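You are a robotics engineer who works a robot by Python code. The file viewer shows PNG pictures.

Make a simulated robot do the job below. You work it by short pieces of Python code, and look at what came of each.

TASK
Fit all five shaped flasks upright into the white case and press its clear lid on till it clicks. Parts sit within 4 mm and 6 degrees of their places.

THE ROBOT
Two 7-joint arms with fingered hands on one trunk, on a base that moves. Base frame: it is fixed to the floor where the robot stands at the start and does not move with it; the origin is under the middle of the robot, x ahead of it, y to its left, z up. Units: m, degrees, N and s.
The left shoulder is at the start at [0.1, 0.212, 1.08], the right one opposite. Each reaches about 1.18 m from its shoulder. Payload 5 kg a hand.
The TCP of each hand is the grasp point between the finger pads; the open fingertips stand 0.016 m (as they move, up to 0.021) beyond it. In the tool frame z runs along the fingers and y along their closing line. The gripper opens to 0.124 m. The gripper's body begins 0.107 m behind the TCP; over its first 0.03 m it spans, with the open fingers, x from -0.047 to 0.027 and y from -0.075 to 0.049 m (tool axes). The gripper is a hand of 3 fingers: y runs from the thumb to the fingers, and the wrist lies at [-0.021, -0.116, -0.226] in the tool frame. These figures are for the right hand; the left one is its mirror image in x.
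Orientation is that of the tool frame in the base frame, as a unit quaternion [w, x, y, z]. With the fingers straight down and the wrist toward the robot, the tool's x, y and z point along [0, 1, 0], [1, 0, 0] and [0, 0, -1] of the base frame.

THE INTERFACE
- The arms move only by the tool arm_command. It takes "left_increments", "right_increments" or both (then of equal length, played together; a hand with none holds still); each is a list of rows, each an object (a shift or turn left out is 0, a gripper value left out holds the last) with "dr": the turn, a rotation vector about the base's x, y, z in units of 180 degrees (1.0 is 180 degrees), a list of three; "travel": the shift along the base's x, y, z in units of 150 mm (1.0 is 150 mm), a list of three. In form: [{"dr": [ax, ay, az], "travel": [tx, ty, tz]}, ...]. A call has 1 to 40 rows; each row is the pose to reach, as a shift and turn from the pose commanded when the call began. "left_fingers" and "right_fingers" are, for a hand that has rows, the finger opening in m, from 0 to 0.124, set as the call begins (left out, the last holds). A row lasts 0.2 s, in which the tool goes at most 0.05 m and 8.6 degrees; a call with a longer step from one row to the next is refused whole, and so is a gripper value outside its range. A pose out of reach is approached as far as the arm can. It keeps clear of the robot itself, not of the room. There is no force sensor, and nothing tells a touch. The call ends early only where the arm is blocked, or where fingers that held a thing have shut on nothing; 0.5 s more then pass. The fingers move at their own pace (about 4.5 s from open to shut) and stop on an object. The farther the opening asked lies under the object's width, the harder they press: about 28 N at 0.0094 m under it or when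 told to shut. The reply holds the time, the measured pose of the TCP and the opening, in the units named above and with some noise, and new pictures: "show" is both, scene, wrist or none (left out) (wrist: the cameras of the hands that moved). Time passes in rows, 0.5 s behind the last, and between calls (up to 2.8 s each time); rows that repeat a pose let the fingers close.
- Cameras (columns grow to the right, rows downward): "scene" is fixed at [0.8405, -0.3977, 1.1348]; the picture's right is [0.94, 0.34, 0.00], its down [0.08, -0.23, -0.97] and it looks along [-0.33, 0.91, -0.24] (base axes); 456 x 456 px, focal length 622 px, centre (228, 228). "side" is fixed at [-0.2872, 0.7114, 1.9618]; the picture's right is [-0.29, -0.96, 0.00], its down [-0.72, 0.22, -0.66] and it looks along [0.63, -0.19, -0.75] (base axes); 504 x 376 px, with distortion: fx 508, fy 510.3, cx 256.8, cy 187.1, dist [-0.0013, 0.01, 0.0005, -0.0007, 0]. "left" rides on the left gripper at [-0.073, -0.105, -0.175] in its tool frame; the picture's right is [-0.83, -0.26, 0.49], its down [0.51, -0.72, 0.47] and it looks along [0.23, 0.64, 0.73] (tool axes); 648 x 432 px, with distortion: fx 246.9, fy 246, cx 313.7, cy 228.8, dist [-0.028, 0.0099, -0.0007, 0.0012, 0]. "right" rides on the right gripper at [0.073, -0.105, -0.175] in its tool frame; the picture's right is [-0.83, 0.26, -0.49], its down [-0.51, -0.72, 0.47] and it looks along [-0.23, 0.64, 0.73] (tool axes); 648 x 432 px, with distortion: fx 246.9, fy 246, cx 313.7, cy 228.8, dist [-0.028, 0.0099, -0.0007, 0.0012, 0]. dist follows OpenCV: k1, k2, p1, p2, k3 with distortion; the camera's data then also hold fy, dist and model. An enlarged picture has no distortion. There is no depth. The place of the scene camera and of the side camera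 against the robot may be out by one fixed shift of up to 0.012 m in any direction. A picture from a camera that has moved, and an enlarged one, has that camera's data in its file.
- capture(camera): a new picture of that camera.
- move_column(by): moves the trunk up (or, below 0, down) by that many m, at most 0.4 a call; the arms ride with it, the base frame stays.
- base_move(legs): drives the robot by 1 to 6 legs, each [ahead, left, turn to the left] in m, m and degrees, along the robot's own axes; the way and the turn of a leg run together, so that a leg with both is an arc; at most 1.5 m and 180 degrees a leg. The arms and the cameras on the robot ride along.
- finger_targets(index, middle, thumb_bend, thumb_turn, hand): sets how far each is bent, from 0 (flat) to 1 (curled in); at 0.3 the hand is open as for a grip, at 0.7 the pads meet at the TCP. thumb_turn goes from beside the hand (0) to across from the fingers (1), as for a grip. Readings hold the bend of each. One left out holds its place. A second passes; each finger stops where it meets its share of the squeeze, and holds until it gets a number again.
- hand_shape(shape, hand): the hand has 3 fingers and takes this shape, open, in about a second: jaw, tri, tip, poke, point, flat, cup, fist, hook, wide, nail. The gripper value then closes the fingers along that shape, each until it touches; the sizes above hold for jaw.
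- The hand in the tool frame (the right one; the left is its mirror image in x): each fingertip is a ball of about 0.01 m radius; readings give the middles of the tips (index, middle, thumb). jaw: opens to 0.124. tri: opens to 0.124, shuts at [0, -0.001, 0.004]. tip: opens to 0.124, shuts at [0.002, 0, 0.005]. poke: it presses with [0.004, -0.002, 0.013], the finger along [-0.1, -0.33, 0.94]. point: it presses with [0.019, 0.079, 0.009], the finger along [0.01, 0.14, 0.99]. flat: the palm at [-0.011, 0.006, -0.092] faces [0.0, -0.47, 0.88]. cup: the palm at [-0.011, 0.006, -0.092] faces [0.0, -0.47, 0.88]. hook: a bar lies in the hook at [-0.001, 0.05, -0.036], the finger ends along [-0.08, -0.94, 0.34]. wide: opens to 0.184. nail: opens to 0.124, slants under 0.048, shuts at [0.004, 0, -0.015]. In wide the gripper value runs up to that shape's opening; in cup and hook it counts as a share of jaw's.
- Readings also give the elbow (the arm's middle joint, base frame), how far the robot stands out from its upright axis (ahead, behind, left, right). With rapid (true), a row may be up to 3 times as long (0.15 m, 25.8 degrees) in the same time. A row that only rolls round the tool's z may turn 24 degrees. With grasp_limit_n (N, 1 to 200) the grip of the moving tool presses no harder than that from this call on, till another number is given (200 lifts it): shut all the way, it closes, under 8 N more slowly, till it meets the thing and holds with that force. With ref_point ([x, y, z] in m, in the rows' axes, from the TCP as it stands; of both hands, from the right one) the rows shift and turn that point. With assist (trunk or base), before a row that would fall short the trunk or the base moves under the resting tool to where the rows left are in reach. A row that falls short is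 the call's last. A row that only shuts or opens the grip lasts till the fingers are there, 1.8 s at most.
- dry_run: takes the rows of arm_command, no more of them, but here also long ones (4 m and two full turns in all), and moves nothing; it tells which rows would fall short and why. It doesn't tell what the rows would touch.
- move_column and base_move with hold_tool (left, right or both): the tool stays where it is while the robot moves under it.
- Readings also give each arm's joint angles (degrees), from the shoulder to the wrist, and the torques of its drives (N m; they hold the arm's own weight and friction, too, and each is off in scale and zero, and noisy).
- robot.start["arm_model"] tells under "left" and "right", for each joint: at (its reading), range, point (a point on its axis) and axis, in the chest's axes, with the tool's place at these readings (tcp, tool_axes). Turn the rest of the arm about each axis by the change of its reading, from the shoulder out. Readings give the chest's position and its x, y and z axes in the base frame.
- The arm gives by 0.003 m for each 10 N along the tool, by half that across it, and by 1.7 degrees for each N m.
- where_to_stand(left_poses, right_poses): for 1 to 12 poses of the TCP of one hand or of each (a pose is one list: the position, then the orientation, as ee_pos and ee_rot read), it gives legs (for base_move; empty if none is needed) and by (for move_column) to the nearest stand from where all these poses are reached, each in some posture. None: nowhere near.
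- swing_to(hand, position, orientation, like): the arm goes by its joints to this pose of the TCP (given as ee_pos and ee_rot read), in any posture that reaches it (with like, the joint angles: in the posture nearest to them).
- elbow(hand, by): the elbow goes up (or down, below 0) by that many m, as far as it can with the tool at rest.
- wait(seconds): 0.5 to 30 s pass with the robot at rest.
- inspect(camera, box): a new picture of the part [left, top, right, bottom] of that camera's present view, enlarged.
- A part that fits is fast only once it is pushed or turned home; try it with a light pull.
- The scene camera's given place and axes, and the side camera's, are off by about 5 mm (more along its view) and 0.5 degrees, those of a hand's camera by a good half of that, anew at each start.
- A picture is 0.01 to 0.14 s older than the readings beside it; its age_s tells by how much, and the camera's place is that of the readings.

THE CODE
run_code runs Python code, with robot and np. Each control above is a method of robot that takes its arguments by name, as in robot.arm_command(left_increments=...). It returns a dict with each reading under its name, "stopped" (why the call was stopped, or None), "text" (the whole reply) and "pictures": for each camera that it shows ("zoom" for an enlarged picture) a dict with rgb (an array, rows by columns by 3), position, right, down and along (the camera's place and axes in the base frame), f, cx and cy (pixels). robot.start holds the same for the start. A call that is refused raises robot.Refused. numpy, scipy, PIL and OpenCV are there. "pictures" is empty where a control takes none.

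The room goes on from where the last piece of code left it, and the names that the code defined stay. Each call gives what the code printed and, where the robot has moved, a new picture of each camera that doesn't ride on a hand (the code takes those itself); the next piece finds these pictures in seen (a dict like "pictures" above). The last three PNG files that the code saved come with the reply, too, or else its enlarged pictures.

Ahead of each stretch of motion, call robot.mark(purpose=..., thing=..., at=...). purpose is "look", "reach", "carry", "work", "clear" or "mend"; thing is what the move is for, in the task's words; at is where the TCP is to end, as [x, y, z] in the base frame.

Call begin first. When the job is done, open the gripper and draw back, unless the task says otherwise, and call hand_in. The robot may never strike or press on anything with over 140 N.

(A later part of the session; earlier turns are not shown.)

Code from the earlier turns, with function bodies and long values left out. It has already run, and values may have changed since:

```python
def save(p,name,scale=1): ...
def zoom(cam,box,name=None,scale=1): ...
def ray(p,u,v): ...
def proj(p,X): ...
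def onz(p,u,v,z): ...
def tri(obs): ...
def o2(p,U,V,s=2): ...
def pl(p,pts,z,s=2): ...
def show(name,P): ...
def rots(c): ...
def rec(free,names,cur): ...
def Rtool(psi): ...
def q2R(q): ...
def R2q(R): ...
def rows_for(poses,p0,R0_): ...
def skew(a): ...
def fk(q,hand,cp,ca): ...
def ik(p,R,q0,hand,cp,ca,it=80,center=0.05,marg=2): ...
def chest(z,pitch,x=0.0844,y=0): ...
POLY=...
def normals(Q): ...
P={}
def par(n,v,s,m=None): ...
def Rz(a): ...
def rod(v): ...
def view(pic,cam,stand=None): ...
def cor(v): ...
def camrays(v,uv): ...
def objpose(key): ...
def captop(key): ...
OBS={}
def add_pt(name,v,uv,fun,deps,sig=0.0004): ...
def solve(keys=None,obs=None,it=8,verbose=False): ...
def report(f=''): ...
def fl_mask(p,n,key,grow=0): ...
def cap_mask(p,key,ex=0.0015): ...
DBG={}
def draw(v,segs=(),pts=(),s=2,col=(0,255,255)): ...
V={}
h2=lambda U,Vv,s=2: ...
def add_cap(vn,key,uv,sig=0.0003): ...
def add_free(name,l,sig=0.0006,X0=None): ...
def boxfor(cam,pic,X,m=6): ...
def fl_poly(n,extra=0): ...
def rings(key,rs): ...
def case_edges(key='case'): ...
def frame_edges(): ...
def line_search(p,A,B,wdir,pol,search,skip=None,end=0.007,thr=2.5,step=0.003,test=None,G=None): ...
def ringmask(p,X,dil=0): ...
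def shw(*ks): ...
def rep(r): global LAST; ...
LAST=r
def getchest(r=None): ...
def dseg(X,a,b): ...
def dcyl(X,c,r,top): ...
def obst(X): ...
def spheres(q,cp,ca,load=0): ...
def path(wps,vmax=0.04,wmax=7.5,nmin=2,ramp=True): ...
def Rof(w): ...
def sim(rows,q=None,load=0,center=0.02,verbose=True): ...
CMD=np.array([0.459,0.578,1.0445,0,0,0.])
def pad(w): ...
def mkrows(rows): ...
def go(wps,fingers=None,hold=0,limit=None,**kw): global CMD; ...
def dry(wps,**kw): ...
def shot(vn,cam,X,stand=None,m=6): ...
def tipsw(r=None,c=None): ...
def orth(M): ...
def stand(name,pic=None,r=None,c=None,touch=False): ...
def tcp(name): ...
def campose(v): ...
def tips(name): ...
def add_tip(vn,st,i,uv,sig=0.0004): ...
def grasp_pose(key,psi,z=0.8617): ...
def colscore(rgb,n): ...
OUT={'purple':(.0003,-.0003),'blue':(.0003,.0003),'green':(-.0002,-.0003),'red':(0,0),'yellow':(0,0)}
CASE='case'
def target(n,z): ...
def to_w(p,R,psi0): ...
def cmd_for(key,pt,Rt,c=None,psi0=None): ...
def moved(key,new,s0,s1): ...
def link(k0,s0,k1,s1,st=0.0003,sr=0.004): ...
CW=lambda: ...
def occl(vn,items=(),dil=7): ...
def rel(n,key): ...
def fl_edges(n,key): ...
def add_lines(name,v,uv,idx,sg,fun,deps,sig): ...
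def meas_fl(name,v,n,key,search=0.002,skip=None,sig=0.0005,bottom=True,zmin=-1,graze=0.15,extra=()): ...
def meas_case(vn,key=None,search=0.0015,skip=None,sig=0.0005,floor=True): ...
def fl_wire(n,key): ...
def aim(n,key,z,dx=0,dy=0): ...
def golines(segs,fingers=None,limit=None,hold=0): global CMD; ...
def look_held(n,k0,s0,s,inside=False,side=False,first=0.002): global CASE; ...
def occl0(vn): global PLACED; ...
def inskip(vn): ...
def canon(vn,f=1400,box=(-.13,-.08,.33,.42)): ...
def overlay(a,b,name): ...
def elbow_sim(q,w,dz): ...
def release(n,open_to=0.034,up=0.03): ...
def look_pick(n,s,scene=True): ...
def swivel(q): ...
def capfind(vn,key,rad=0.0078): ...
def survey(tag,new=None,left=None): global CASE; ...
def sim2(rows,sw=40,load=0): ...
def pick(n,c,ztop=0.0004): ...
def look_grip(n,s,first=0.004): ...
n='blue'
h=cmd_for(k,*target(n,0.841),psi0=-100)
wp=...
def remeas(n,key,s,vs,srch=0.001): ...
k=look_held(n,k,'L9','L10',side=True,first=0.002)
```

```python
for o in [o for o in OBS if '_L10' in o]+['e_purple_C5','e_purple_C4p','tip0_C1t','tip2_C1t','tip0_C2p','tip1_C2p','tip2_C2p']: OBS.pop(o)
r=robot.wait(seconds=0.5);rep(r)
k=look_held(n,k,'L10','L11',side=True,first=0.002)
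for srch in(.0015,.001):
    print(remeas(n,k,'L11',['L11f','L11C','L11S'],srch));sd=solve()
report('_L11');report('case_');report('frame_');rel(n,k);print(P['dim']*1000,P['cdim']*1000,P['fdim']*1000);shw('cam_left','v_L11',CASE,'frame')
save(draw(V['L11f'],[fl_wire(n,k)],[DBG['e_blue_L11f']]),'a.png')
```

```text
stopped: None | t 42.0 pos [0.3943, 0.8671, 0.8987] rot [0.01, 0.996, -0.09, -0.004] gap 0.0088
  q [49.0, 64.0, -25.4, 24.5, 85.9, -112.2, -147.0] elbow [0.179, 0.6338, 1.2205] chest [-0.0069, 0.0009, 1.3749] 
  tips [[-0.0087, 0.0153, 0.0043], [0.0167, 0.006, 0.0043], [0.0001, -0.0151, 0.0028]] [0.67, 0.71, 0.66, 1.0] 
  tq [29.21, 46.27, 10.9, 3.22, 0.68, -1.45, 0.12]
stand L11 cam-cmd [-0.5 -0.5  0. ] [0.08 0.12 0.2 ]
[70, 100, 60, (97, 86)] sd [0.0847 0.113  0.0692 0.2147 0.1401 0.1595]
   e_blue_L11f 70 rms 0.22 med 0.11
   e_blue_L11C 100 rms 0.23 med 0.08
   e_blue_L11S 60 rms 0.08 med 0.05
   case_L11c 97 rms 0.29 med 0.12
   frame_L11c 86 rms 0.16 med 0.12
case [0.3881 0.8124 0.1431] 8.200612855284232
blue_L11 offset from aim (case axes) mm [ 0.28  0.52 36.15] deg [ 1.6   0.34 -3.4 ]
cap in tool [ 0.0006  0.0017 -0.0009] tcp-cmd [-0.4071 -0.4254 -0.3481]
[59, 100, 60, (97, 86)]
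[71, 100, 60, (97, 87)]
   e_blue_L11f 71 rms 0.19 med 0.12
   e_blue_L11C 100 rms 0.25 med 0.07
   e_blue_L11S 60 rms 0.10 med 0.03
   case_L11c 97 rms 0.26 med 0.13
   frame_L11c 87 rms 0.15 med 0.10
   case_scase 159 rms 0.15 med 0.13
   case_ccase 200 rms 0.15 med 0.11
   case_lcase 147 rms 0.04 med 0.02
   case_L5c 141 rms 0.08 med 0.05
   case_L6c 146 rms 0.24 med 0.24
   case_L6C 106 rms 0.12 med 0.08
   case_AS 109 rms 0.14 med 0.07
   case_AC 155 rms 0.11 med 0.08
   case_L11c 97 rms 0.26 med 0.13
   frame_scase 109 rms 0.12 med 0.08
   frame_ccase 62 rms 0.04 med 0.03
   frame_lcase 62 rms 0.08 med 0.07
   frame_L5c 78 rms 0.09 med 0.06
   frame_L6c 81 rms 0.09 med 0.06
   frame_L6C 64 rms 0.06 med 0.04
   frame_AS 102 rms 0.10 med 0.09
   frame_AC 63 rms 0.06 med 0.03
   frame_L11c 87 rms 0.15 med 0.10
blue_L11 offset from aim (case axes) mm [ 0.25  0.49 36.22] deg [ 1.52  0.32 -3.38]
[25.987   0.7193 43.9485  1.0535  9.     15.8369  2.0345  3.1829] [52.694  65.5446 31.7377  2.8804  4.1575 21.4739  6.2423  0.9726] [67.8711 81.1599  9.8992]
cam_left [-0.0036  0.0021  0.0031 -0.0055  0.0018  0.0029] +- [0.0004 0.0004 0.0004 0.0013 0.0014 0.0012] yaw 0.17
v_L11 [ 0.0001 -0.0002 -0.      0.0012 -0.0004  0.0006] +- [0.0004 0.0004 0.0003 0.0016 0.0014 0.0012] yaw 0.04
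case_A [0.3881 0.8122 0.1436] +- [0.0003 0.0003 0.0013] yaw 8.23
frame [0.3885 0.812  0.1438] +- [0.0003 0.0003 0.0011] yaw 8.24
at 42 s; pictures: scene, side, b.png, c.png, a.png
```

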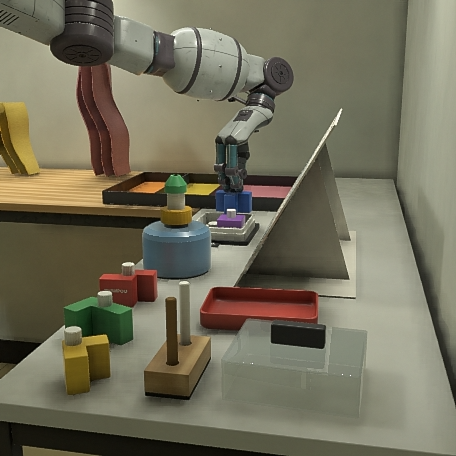

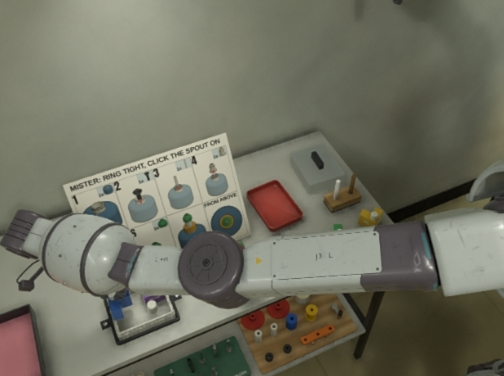

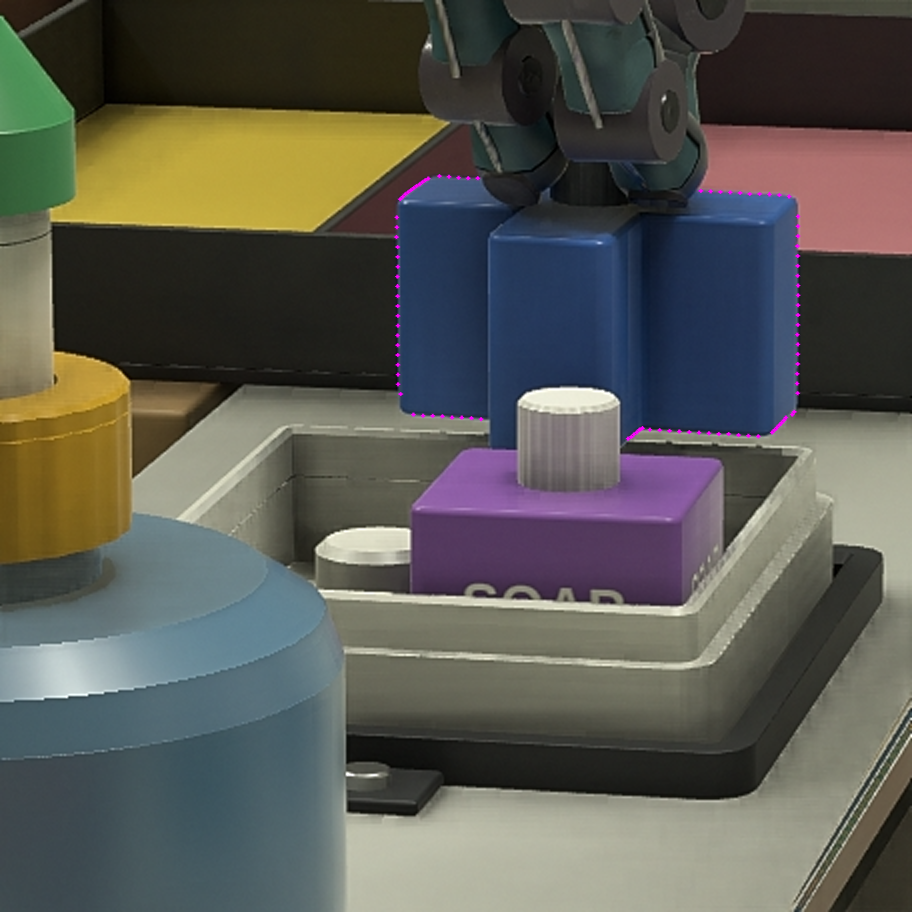

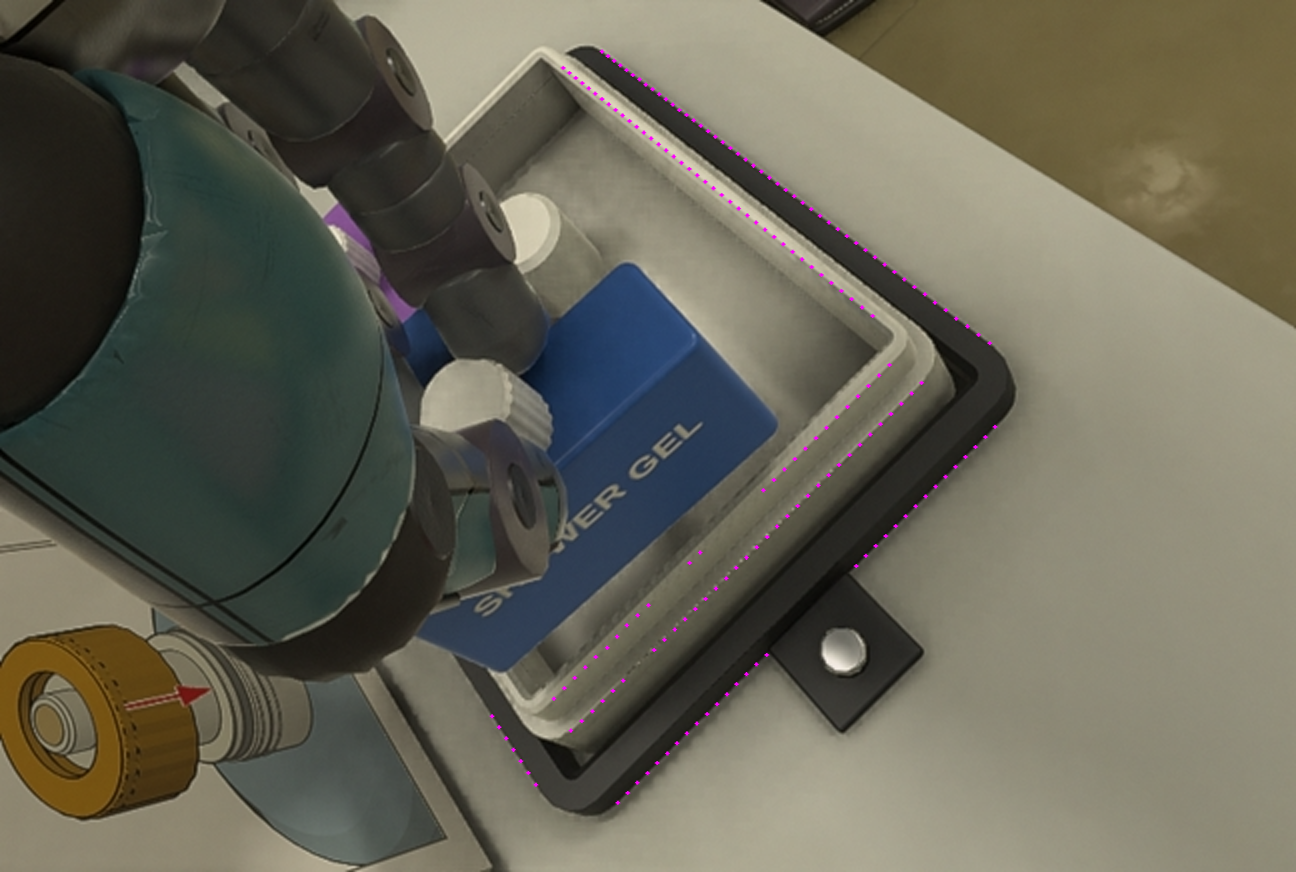

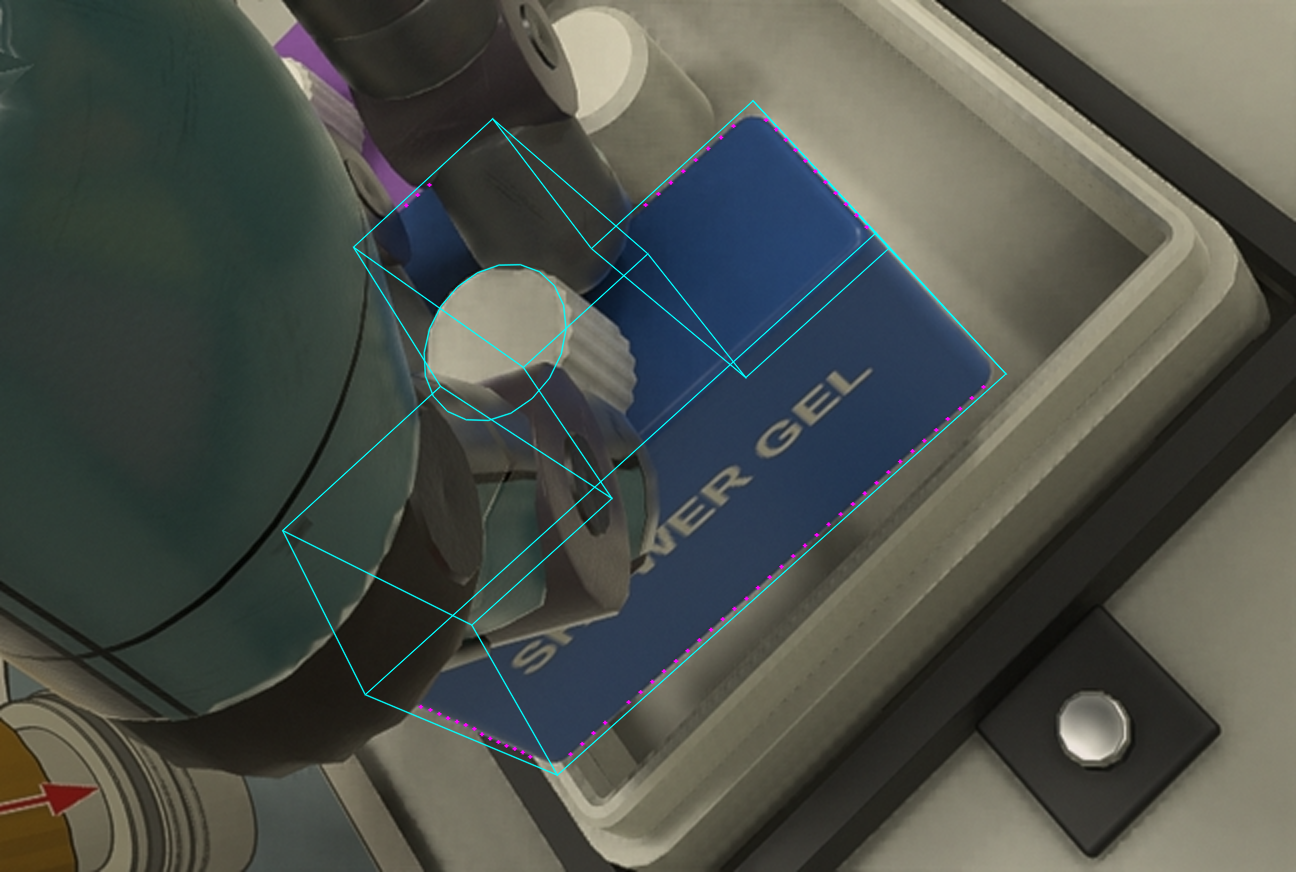

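```python
def look_in(n,k0,s0,s):
    global CASE
    stand(s,touch=True);key=n+'_'+s;ck='case_'+s;par(ck,P[CASE],[.001,.001,.01]);CASE=ck;moved(k0,key,s0,s)
    shot(s+'f','left',fl_wire(n,key)[0],s,m=12);shot(s+'c','left',CW(),s)
    shot(s+'C','scene',np.r_[CW(),fl_wire(n,key)[0]],m=2);shot(s+'S','side',np.r_[CW(),fl_wire(n,key)[0]],m=2)
    for srch in(.002,.001):
        o=[meas_case(vn,search=srch,skip=occl(vn,[(n,key)]),floor=False) for vn in(s+'c',s+'C')];sd=solve(['v_'+s,CASE])
    moved(k0,key,s0,s);report('_'+s);print('case',P[CASE],np.degrees(P[CASE][2]));rel(n,key);print('tcp-cmd',(tcp(s)[0]-CMD[:3])*1000)
    overlay(s0+'f',s+'f','a.png')
    m=len(POLY[n])
    for vn,f in((s+'C','b'),(s+'S','c')): save(draw(V[vn],[[x[:m] for x in fl_wire(n,key)]]),f+'.png')
    return key
OUT['blue']=(.0005,.0005)
segs=[(aim(n,k,0.836,-.0012,-.0015),3),(aim(n,k,0.826,-.0012,-.0015),3),(aim(n,k,0.809,-.0003,-.0003),3),(aim(n,k,0.8048),2)]
print(robot.dry_run(left_increments=mkrows([s[0] for s in segs]))['text'].split('\n')[0])
r=golines(segs,hold=1)
k=look_in(n,k,'L11','L12')
```

```text
left hand would fall short: row 3, 4 (row 3: the arm is stretched; short by 0.008 m and 0.0 degrees; the last pose is in reach with the trunk moved by -0.05 m; with assist the robot looks for a place from which the rows are in reach)
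stopped: None | t 44.1 pos [0.3922, 0.8673, 0.8784] rot [0.023, 0.998, -0.065, 0.002] gap 0.0088
  q [60.6, 59.6, -35.4, 7.3, 84.4, -110.3, -154.9] elbow [0.2328, 0.6154, 1.2318] chest [-0.0078, -0.0001, 1.3745] 
  tips [[-0.0087, 0.0153, 0.0043], [0.0167, 0.006, 0.0043], [0.0001, -0.0151, 0.0028]] [0.67, 0.71, 0.66, 1.0] 
  tq [32.44, 36.34, 6.01, 2.62, 0.42, -1.5, 0.17]
  rows 12 cmd [  0.3942   0.8685   0.8638 -97.1078  -2.7658  -0.0956] err mm [-2.  -1.2 14.6] deg [ 0.12  0.02 -0.35]
stand L12 cam-cmd [-3.6 -2.8 14.6] [ 0.01  0.16 -0.17]
   case_L12c 86 rms 0.15 med 0.17
   frame_L12c 84 rms 0.12 med 0.14
   case_L12C 126 rms 0.15 med 0.09
   frame_L12C 59 rms 0.05 med 0.04
case [0.3881 0.8123 0.1438] 8.241257484917409
blue_L12 offset from aim (case axes) mm [-2.16 -0.67 15.52] deg [-0.12  0.16 -0.46]
tcp-cmd [-2.2248 -1.1932 14.6708]
at 44 s; pictures: scene, side, a.png, b.png, c.png
```

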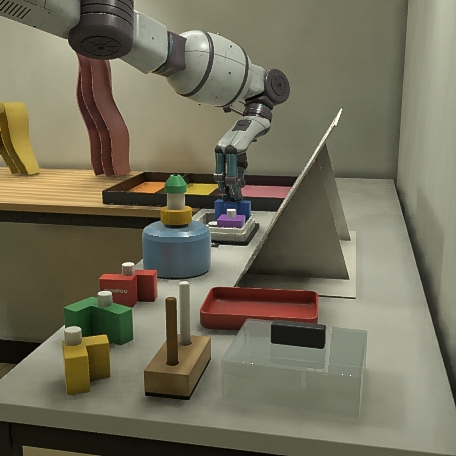

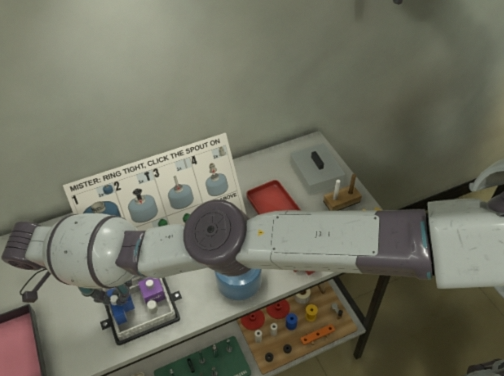

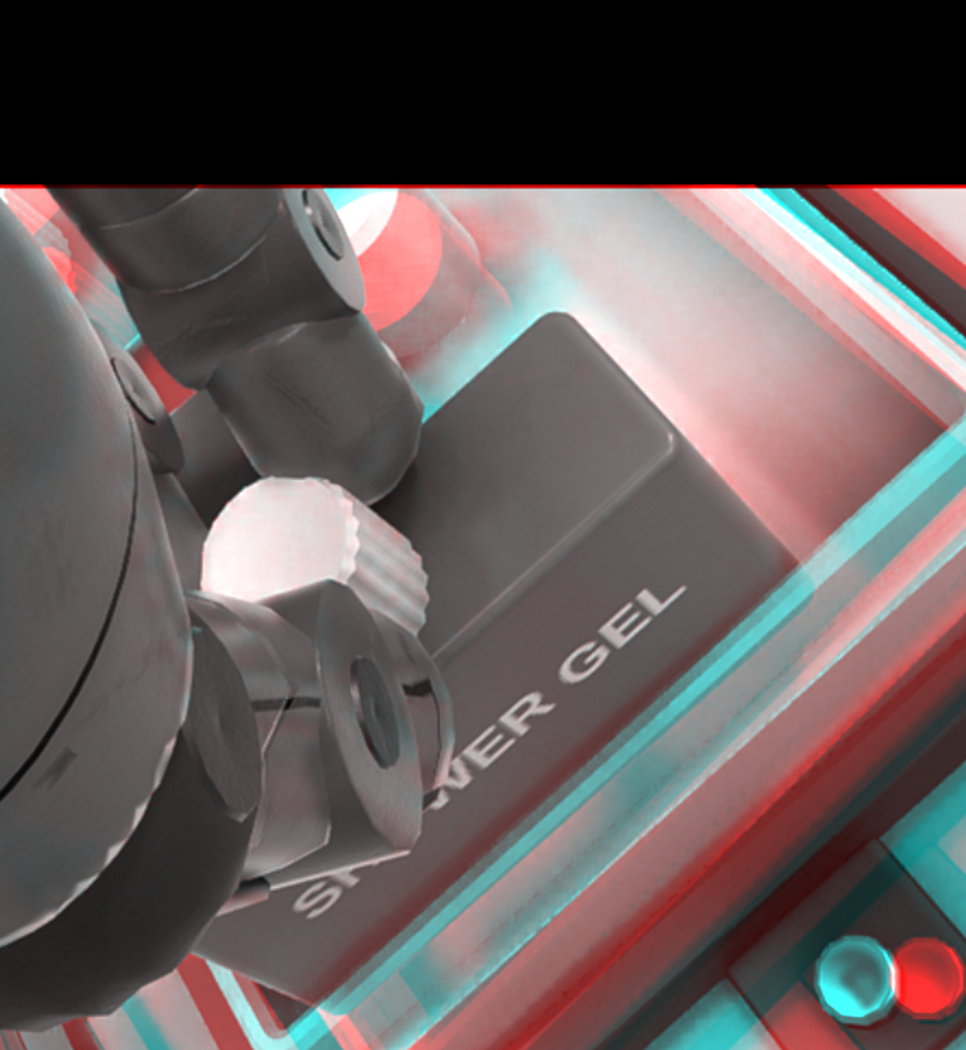

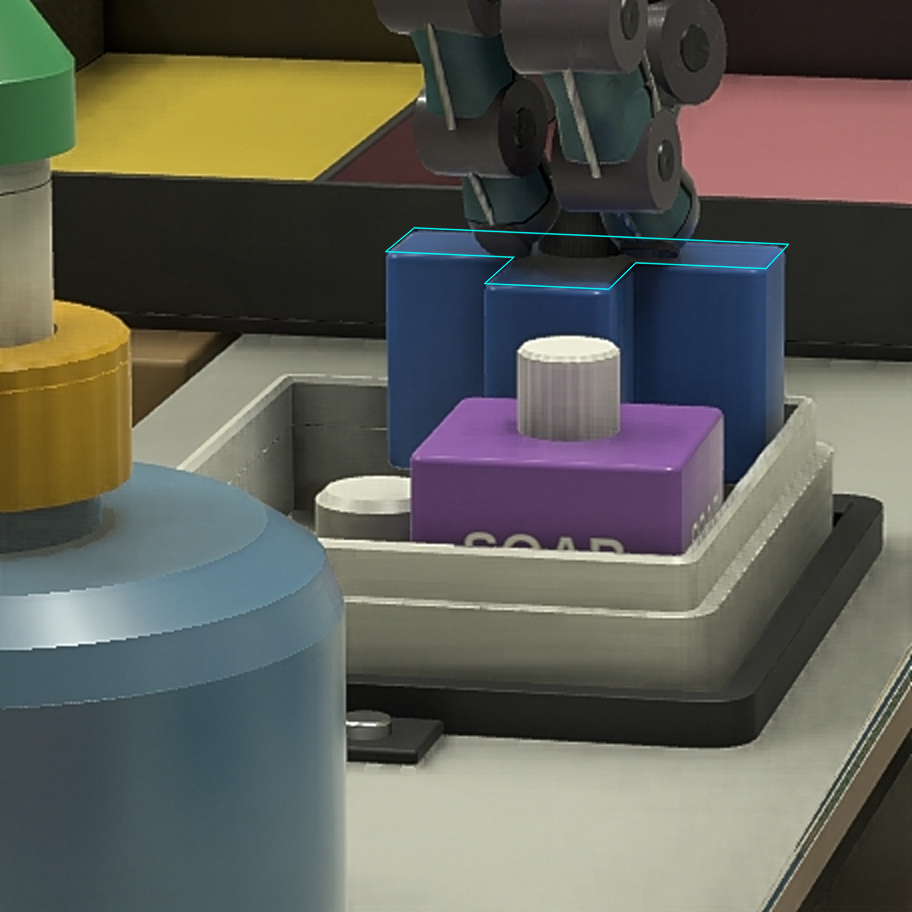

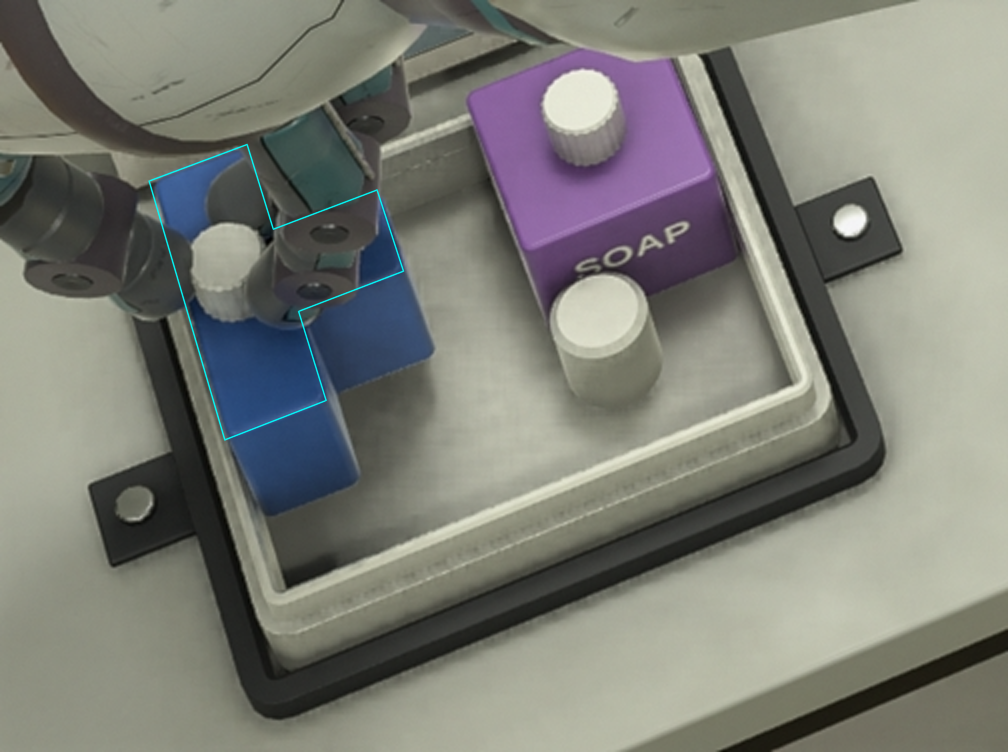

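```python
print([l for l in LAST['text'].split('\n') if not l.startswith(('left_','right_'))])
r=robot.move_column(by=-0.035,hold_tool='left');rep(r);print(r['chest axes'],r['right_ee_pos'])
t,R=tcp('L12');CMD=to_w(t,Rof(CMD),CMD[3])
k=look_in(n,'blue_L11','L11','L13')
```

```text
['clock: 44.1', 'left hand out of reach, approached as far as the arm can: row 8 (row 8: the arm is stretched; short by 0.005 m and 0.0 degrees)', "left joints allow a turn about the tool's z of: [0.0, 0.0]", 'trunk travel left (down, up): [-0.554, 0.01]', 'robot x, y, heading: [-0.0001, 0.0036, -0.1]', 'stands out: [0.827, 0.26, 1.056, 0.344]', 'chest position: [-0.0078, -0.0001, 1.3745]', 'chest axes: [[0.9876, 0.0, -0.1573], [0.0, 1.0, -0.0001], [0.1573, 0.0001, 0.9876]]']
stopped: None | t 45.4 pos [0.3938, 0.8655, 0.8791] rot [0.023, 0.998, -0.064, 0.001] gap 0.0089
  q [65.0, 58.2, -33.3, 2.4, 78.1, -110.4, -157.8] elbow [0.2534, 0.6084, 1.2411] chest [-0.0044, -0.0003, 1.3726] 
  tips [[-0.0087, 0.0153, 0.0043], [0.0154, 0.0056, 0.0038], [0.0, -0.0159, 0.0035]] [0.67, 0.71, 0.66, 1.0] 
  tq [33.18, 33.84, 4.48, 3.46, 0.0, -1.47, 0.17]
[[0.9854, -0.0001, -0.1703], [0.0, 1.0, -0.0001], [0.1703, 0.0, 0.9854]] [0.731, 0.093, 1.3765]
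stand L13 cam-cmd [-0.4 -0.2 -0.3] [-0.01  0.24 -0.14]
   case_L13c 85 rms 0.16 med 0.15
   frame_L13c 83 rms 0.13 med 0.15
   case_L13C 126 rms 0.15 med 0.10
   frame_L13C 62 rms 0.05 med 0.04
case [0.3881 0.8122 0.144 ] 8.249818943857848
blue_L13 offset from aim (case axes) mm [-1.16 -0.48 15.27] deg [-0.09  0.25 -0.46]
tcp-cmd [ 1.0506  0.2876 -0.2524]
at 45 s; pictures: scene, side, a.png, b.png, c.png
```

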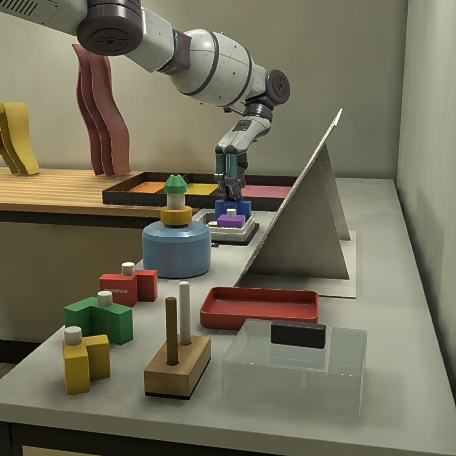

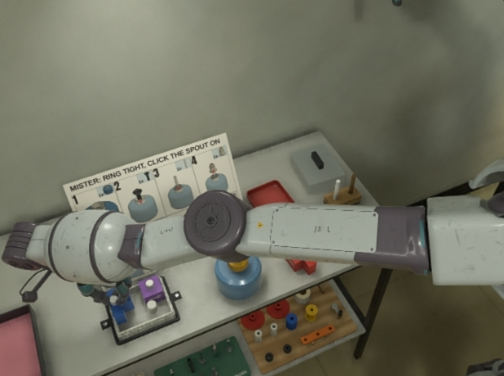

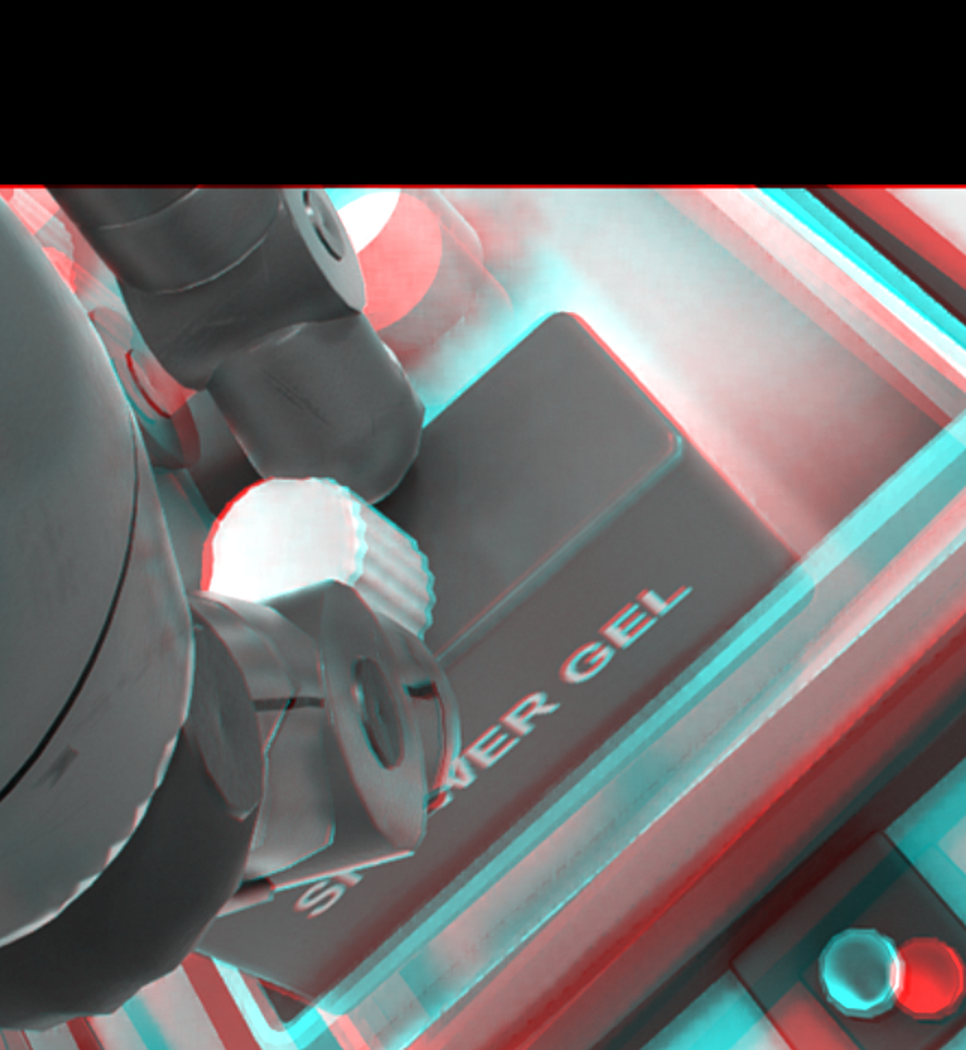

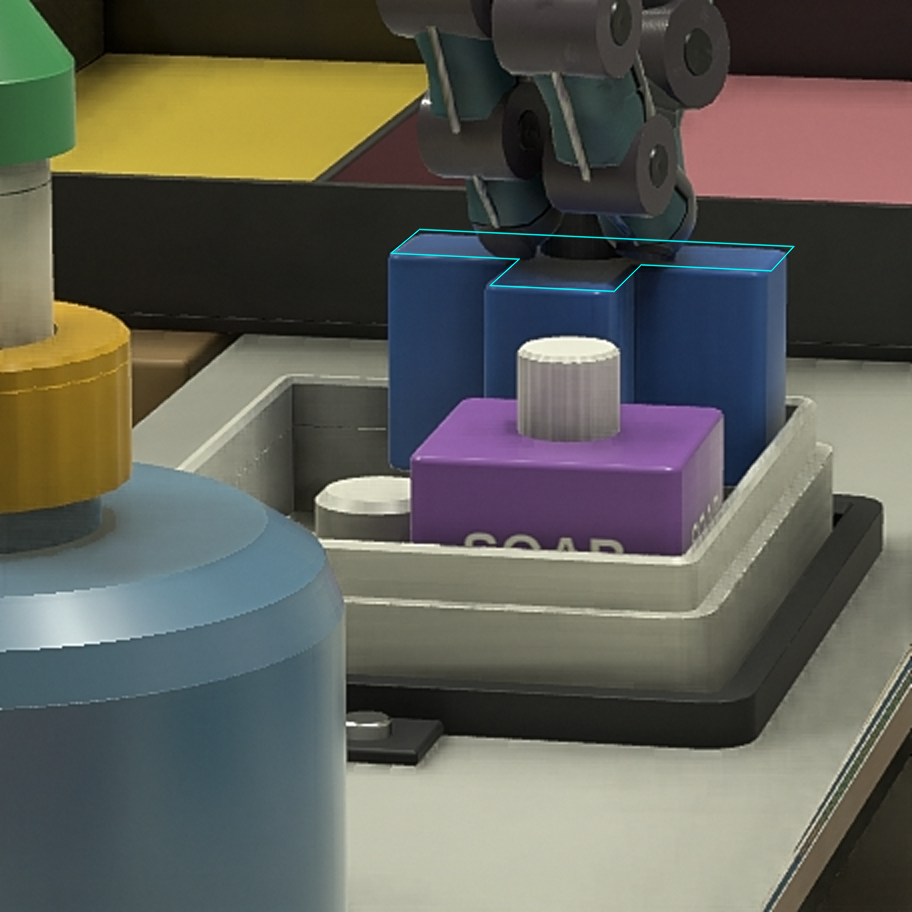

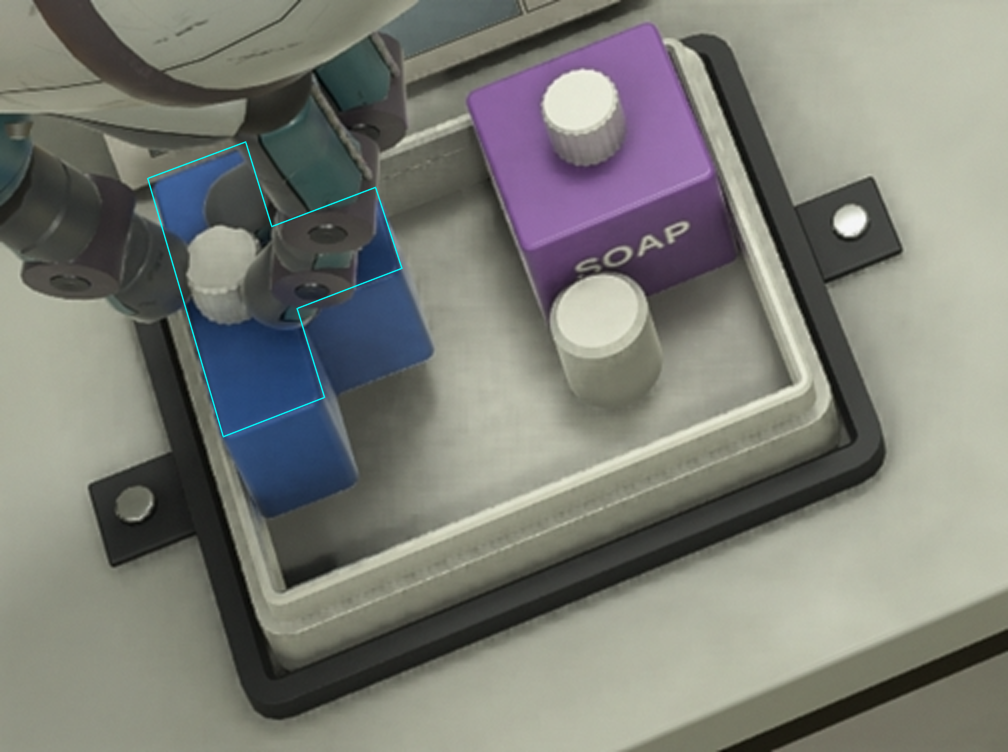

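```python
print([l for l in LAST['text'].split('\n') if not l.startswith(('left_','right_'))])
cp,ca=getchest()
for a in (2,4,6,8,10,12,15,20,25):
    q=np.array(LAST['left_joint angles']);q[3]=a;pts=fk(q,'left',cp,ca)[2];print(a,np.linalg.norm(pts[5]-pts[1]))
for d in ([0,0,-.015,0,0,0],[0,0,.01,0,0,0],[0,0,.025,0,0,0],[0,0,-.015,0,1.5,0],[0,0,-.015,0,1.0,-1.0],[.002,0,-.015,0,2.0,0]):
    print(d,robot.dry_run(left_increments=mkrows([CMD+np.array(d)*(i+1)/4 for i in range(4)]))['text'].split('\n')[0])
```

```text
['clock: 45.4', 'left hand out of reach, approached as far as the arm can: row 1', 'trunk travel left (down, up): [-0.551, 0.012]', 'robot x, y, heading: [-0.0001, 0.0036, -0.1]', 'stands out: [0.827, 0.26, 1.056, 0.344]', 'chest position: [-0.0044, -0.0003, 1.3726]', 'chest axes: [[0.9854, -0.0001, -0.1703], [0.0, 1.0, -0.0001], [0.1703, 0.0, 0.9854]]']
2 0.9210813584108709
4 0.9219142825468132
6 0.9224668580861616
8 0.9227389183536067
10 0.922730382442298
12 0.9224412552306916
15 0.9214816774828405
20 0.9184819323211844
25 0.9137369127630258
[0, 0, -0.015, 0, 0, 0] left hand would fall short: row 3, 4 (row 3: the arm is stretched; short by 0.006 m and 0.0 degrees; the last pose is in reach with the trunk moved by -0.05 m; with assist the robot looks for a place from which the rows are in reach)
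[0, 0, 0.01, 0, 0, 0] every row is in reach
[0, 0, 0.025, 0, 0, 0] every row is in reach
[0, 0, -0.015, 0, 1.5, 0] every row is in reach
[0, 0, -0.015, 0, 1.0, -1.0] every row is in reach
[0.002, 0, -0.015, 0, 2.0, 0] every row is in reach
at 45 s; pictures: scene, side
```

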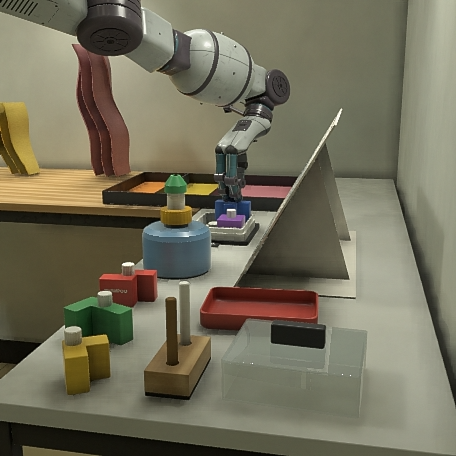

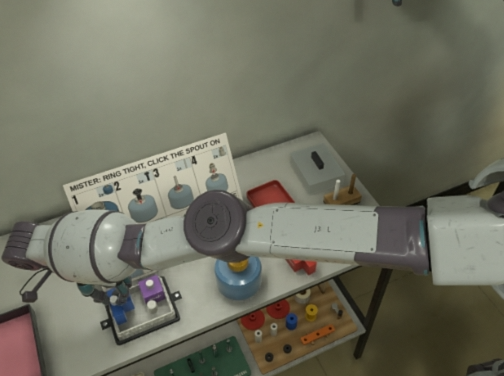

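```python
par(k,P[k],[.002]*3+[.01]*3)
for srch in(.002,.001):
    o=[meas_fl('e_blue_L13f',V['L13f'],n,k,srch,skip=inskip('L13f')),meas_fl('e_blue_L13C',V['L13C'],n,k,srch,zmin=.836),meas_fl('e_blue_L13S',V['L13S'],n,k,srch)]
    sd=solve([k,'v_L13'])
print(o);report('blue_L13');rel(n,k);t,R=tcp('L13');print('cap in tool',R.T@(captop(k)-t))
CMD=to_w(t,R,CMD[3]);BIAS=np.zeros(6)
tt,T,pts,_=fk(LAST['left_joint angles'],'left',cp,ca);w6=T.T@(pts[5]-tt)
dist=lambda w:np.linalg.norm(pts[5]+(w[:3]+Rof(w)@w6)-(CMD[:3]+Rof(CMD)@w6)-pts[1])
for ax,ay in((0,0),(.4,-.2),(.6,-.3),(.8,-.4),(1,-.5)):
    pt,Rt=target(n,0.8050);w=cmd_for(k,pt,rod(np.radians([ax,ay,0]))@Rt);print(ax,ay,w-CMD,dist(w))
```

```text
[15, 49, 59]
   e_blue_L13f 15 rms 0.24 med 0.02
   e_blue_L13C 49 rms 0.29 med 0.16
   e_blue_L13S 59 rms 0.28 med 0.22
blue_L13 offset from aim (case axes) mm [-1.82 -0.61 14.95] deg [-0.59 -0.09 -1.31]
cap in tool [-0.0006  0.0016 -0.0009]
0 0 [ 0.0019  0.0003 -0.0142  1.3109  0.5691  0.116 ] 0.9241380119880974
0.4 -0.2 [ 0.0016 -0.0001 -0.0142  1.3082  0.9691 -0.0839] 0.9217596553289558
0.6 -0.3 [ 0.0015 -0.0003 -0.0142  1.3068  1.1691 -0.1839] 0.9205697698921049
0.8 -0.4 [ 0.0014 -0.0005 -0.0142  1.3055  1.3691 -0.2839] 0.9193794348254601
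1 -0.5 [ 0.0013 -0.0007 -0.0142  1.3041  1.5691 -0.3839] 0.9181886665422843
at 45 s; pictures: none, as the robot has not moved
```

```python
pt,Rt=target(n,0.8048);w=cmd_for(k,pt,rod(np.radians([.35,-.15,-.2]))@Rt)
txt=robot.dry_run(left_increments=mkrows([CMD+(w-CMD)*(i+1)/4 for i in range(4)]))['text'].split('\n')[0];print(txt)
if txt.startswith('every'):
    r=golines([(w,4)],hold=1);print([l for l in LAST['text'].split('\n') if 'reach' in l])
    k=look_in(n,k,'L13','L14')
```

```text
every row is in reach
stopped: None | t 46.9 pos [0.394, 0.8671, 0.8634] rot [0.016, 0.998, -0.053, 0.0] gap 0.0089
  q [60.2, 59.8, -42.0, 7.8, 92.2, -108.2, -153.8] elbow [0.2335, 0.613, 1.2239] chest [-0.0049, 0.0, 1.3729] 
  tips [[-0.0087, 0.0153, 0.0043], [0.0154, 0.0056, 0.0038], [0.0, -0.0159, 0.0035]] [0.67, 0.71, 0.66, 1.0] 
  tq [31.89, 36.27, 6.18, 1.91, 0.43, -1.42, 0.13]
  rows 5 cmd [  0.3947   0.8674   0.8636 -96.2311  -1.8003   0.1512] err mm [-0.7 -0.3 -0.2] deg [-0.03 -0.05  0.15]
[]
stand L14 cam-cmd [-1.5 -0.6  0.4] [-0.22 -0.12  0.2 ]
   case_L14c 60 rms 0.14 med 0.14
   frame_L14c 80 rms 0.10 med 0.05
   case_L14C 85 rms 0.19 med 0.15
   frame_L14C 64 rms 0.05 med 0.04
case [0.3883 0.8122 0.1406] 8.056990450550364
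blue_L14 offset from aim (case axes) mm [-0.9   0.03  0.84] deg [ 0.12 -0.19  0.12]
tcp-cmd [-0.5647  0.0818  0.3365]
at 47 s; pictures: scene, side, a.png, b.png, c.png
```

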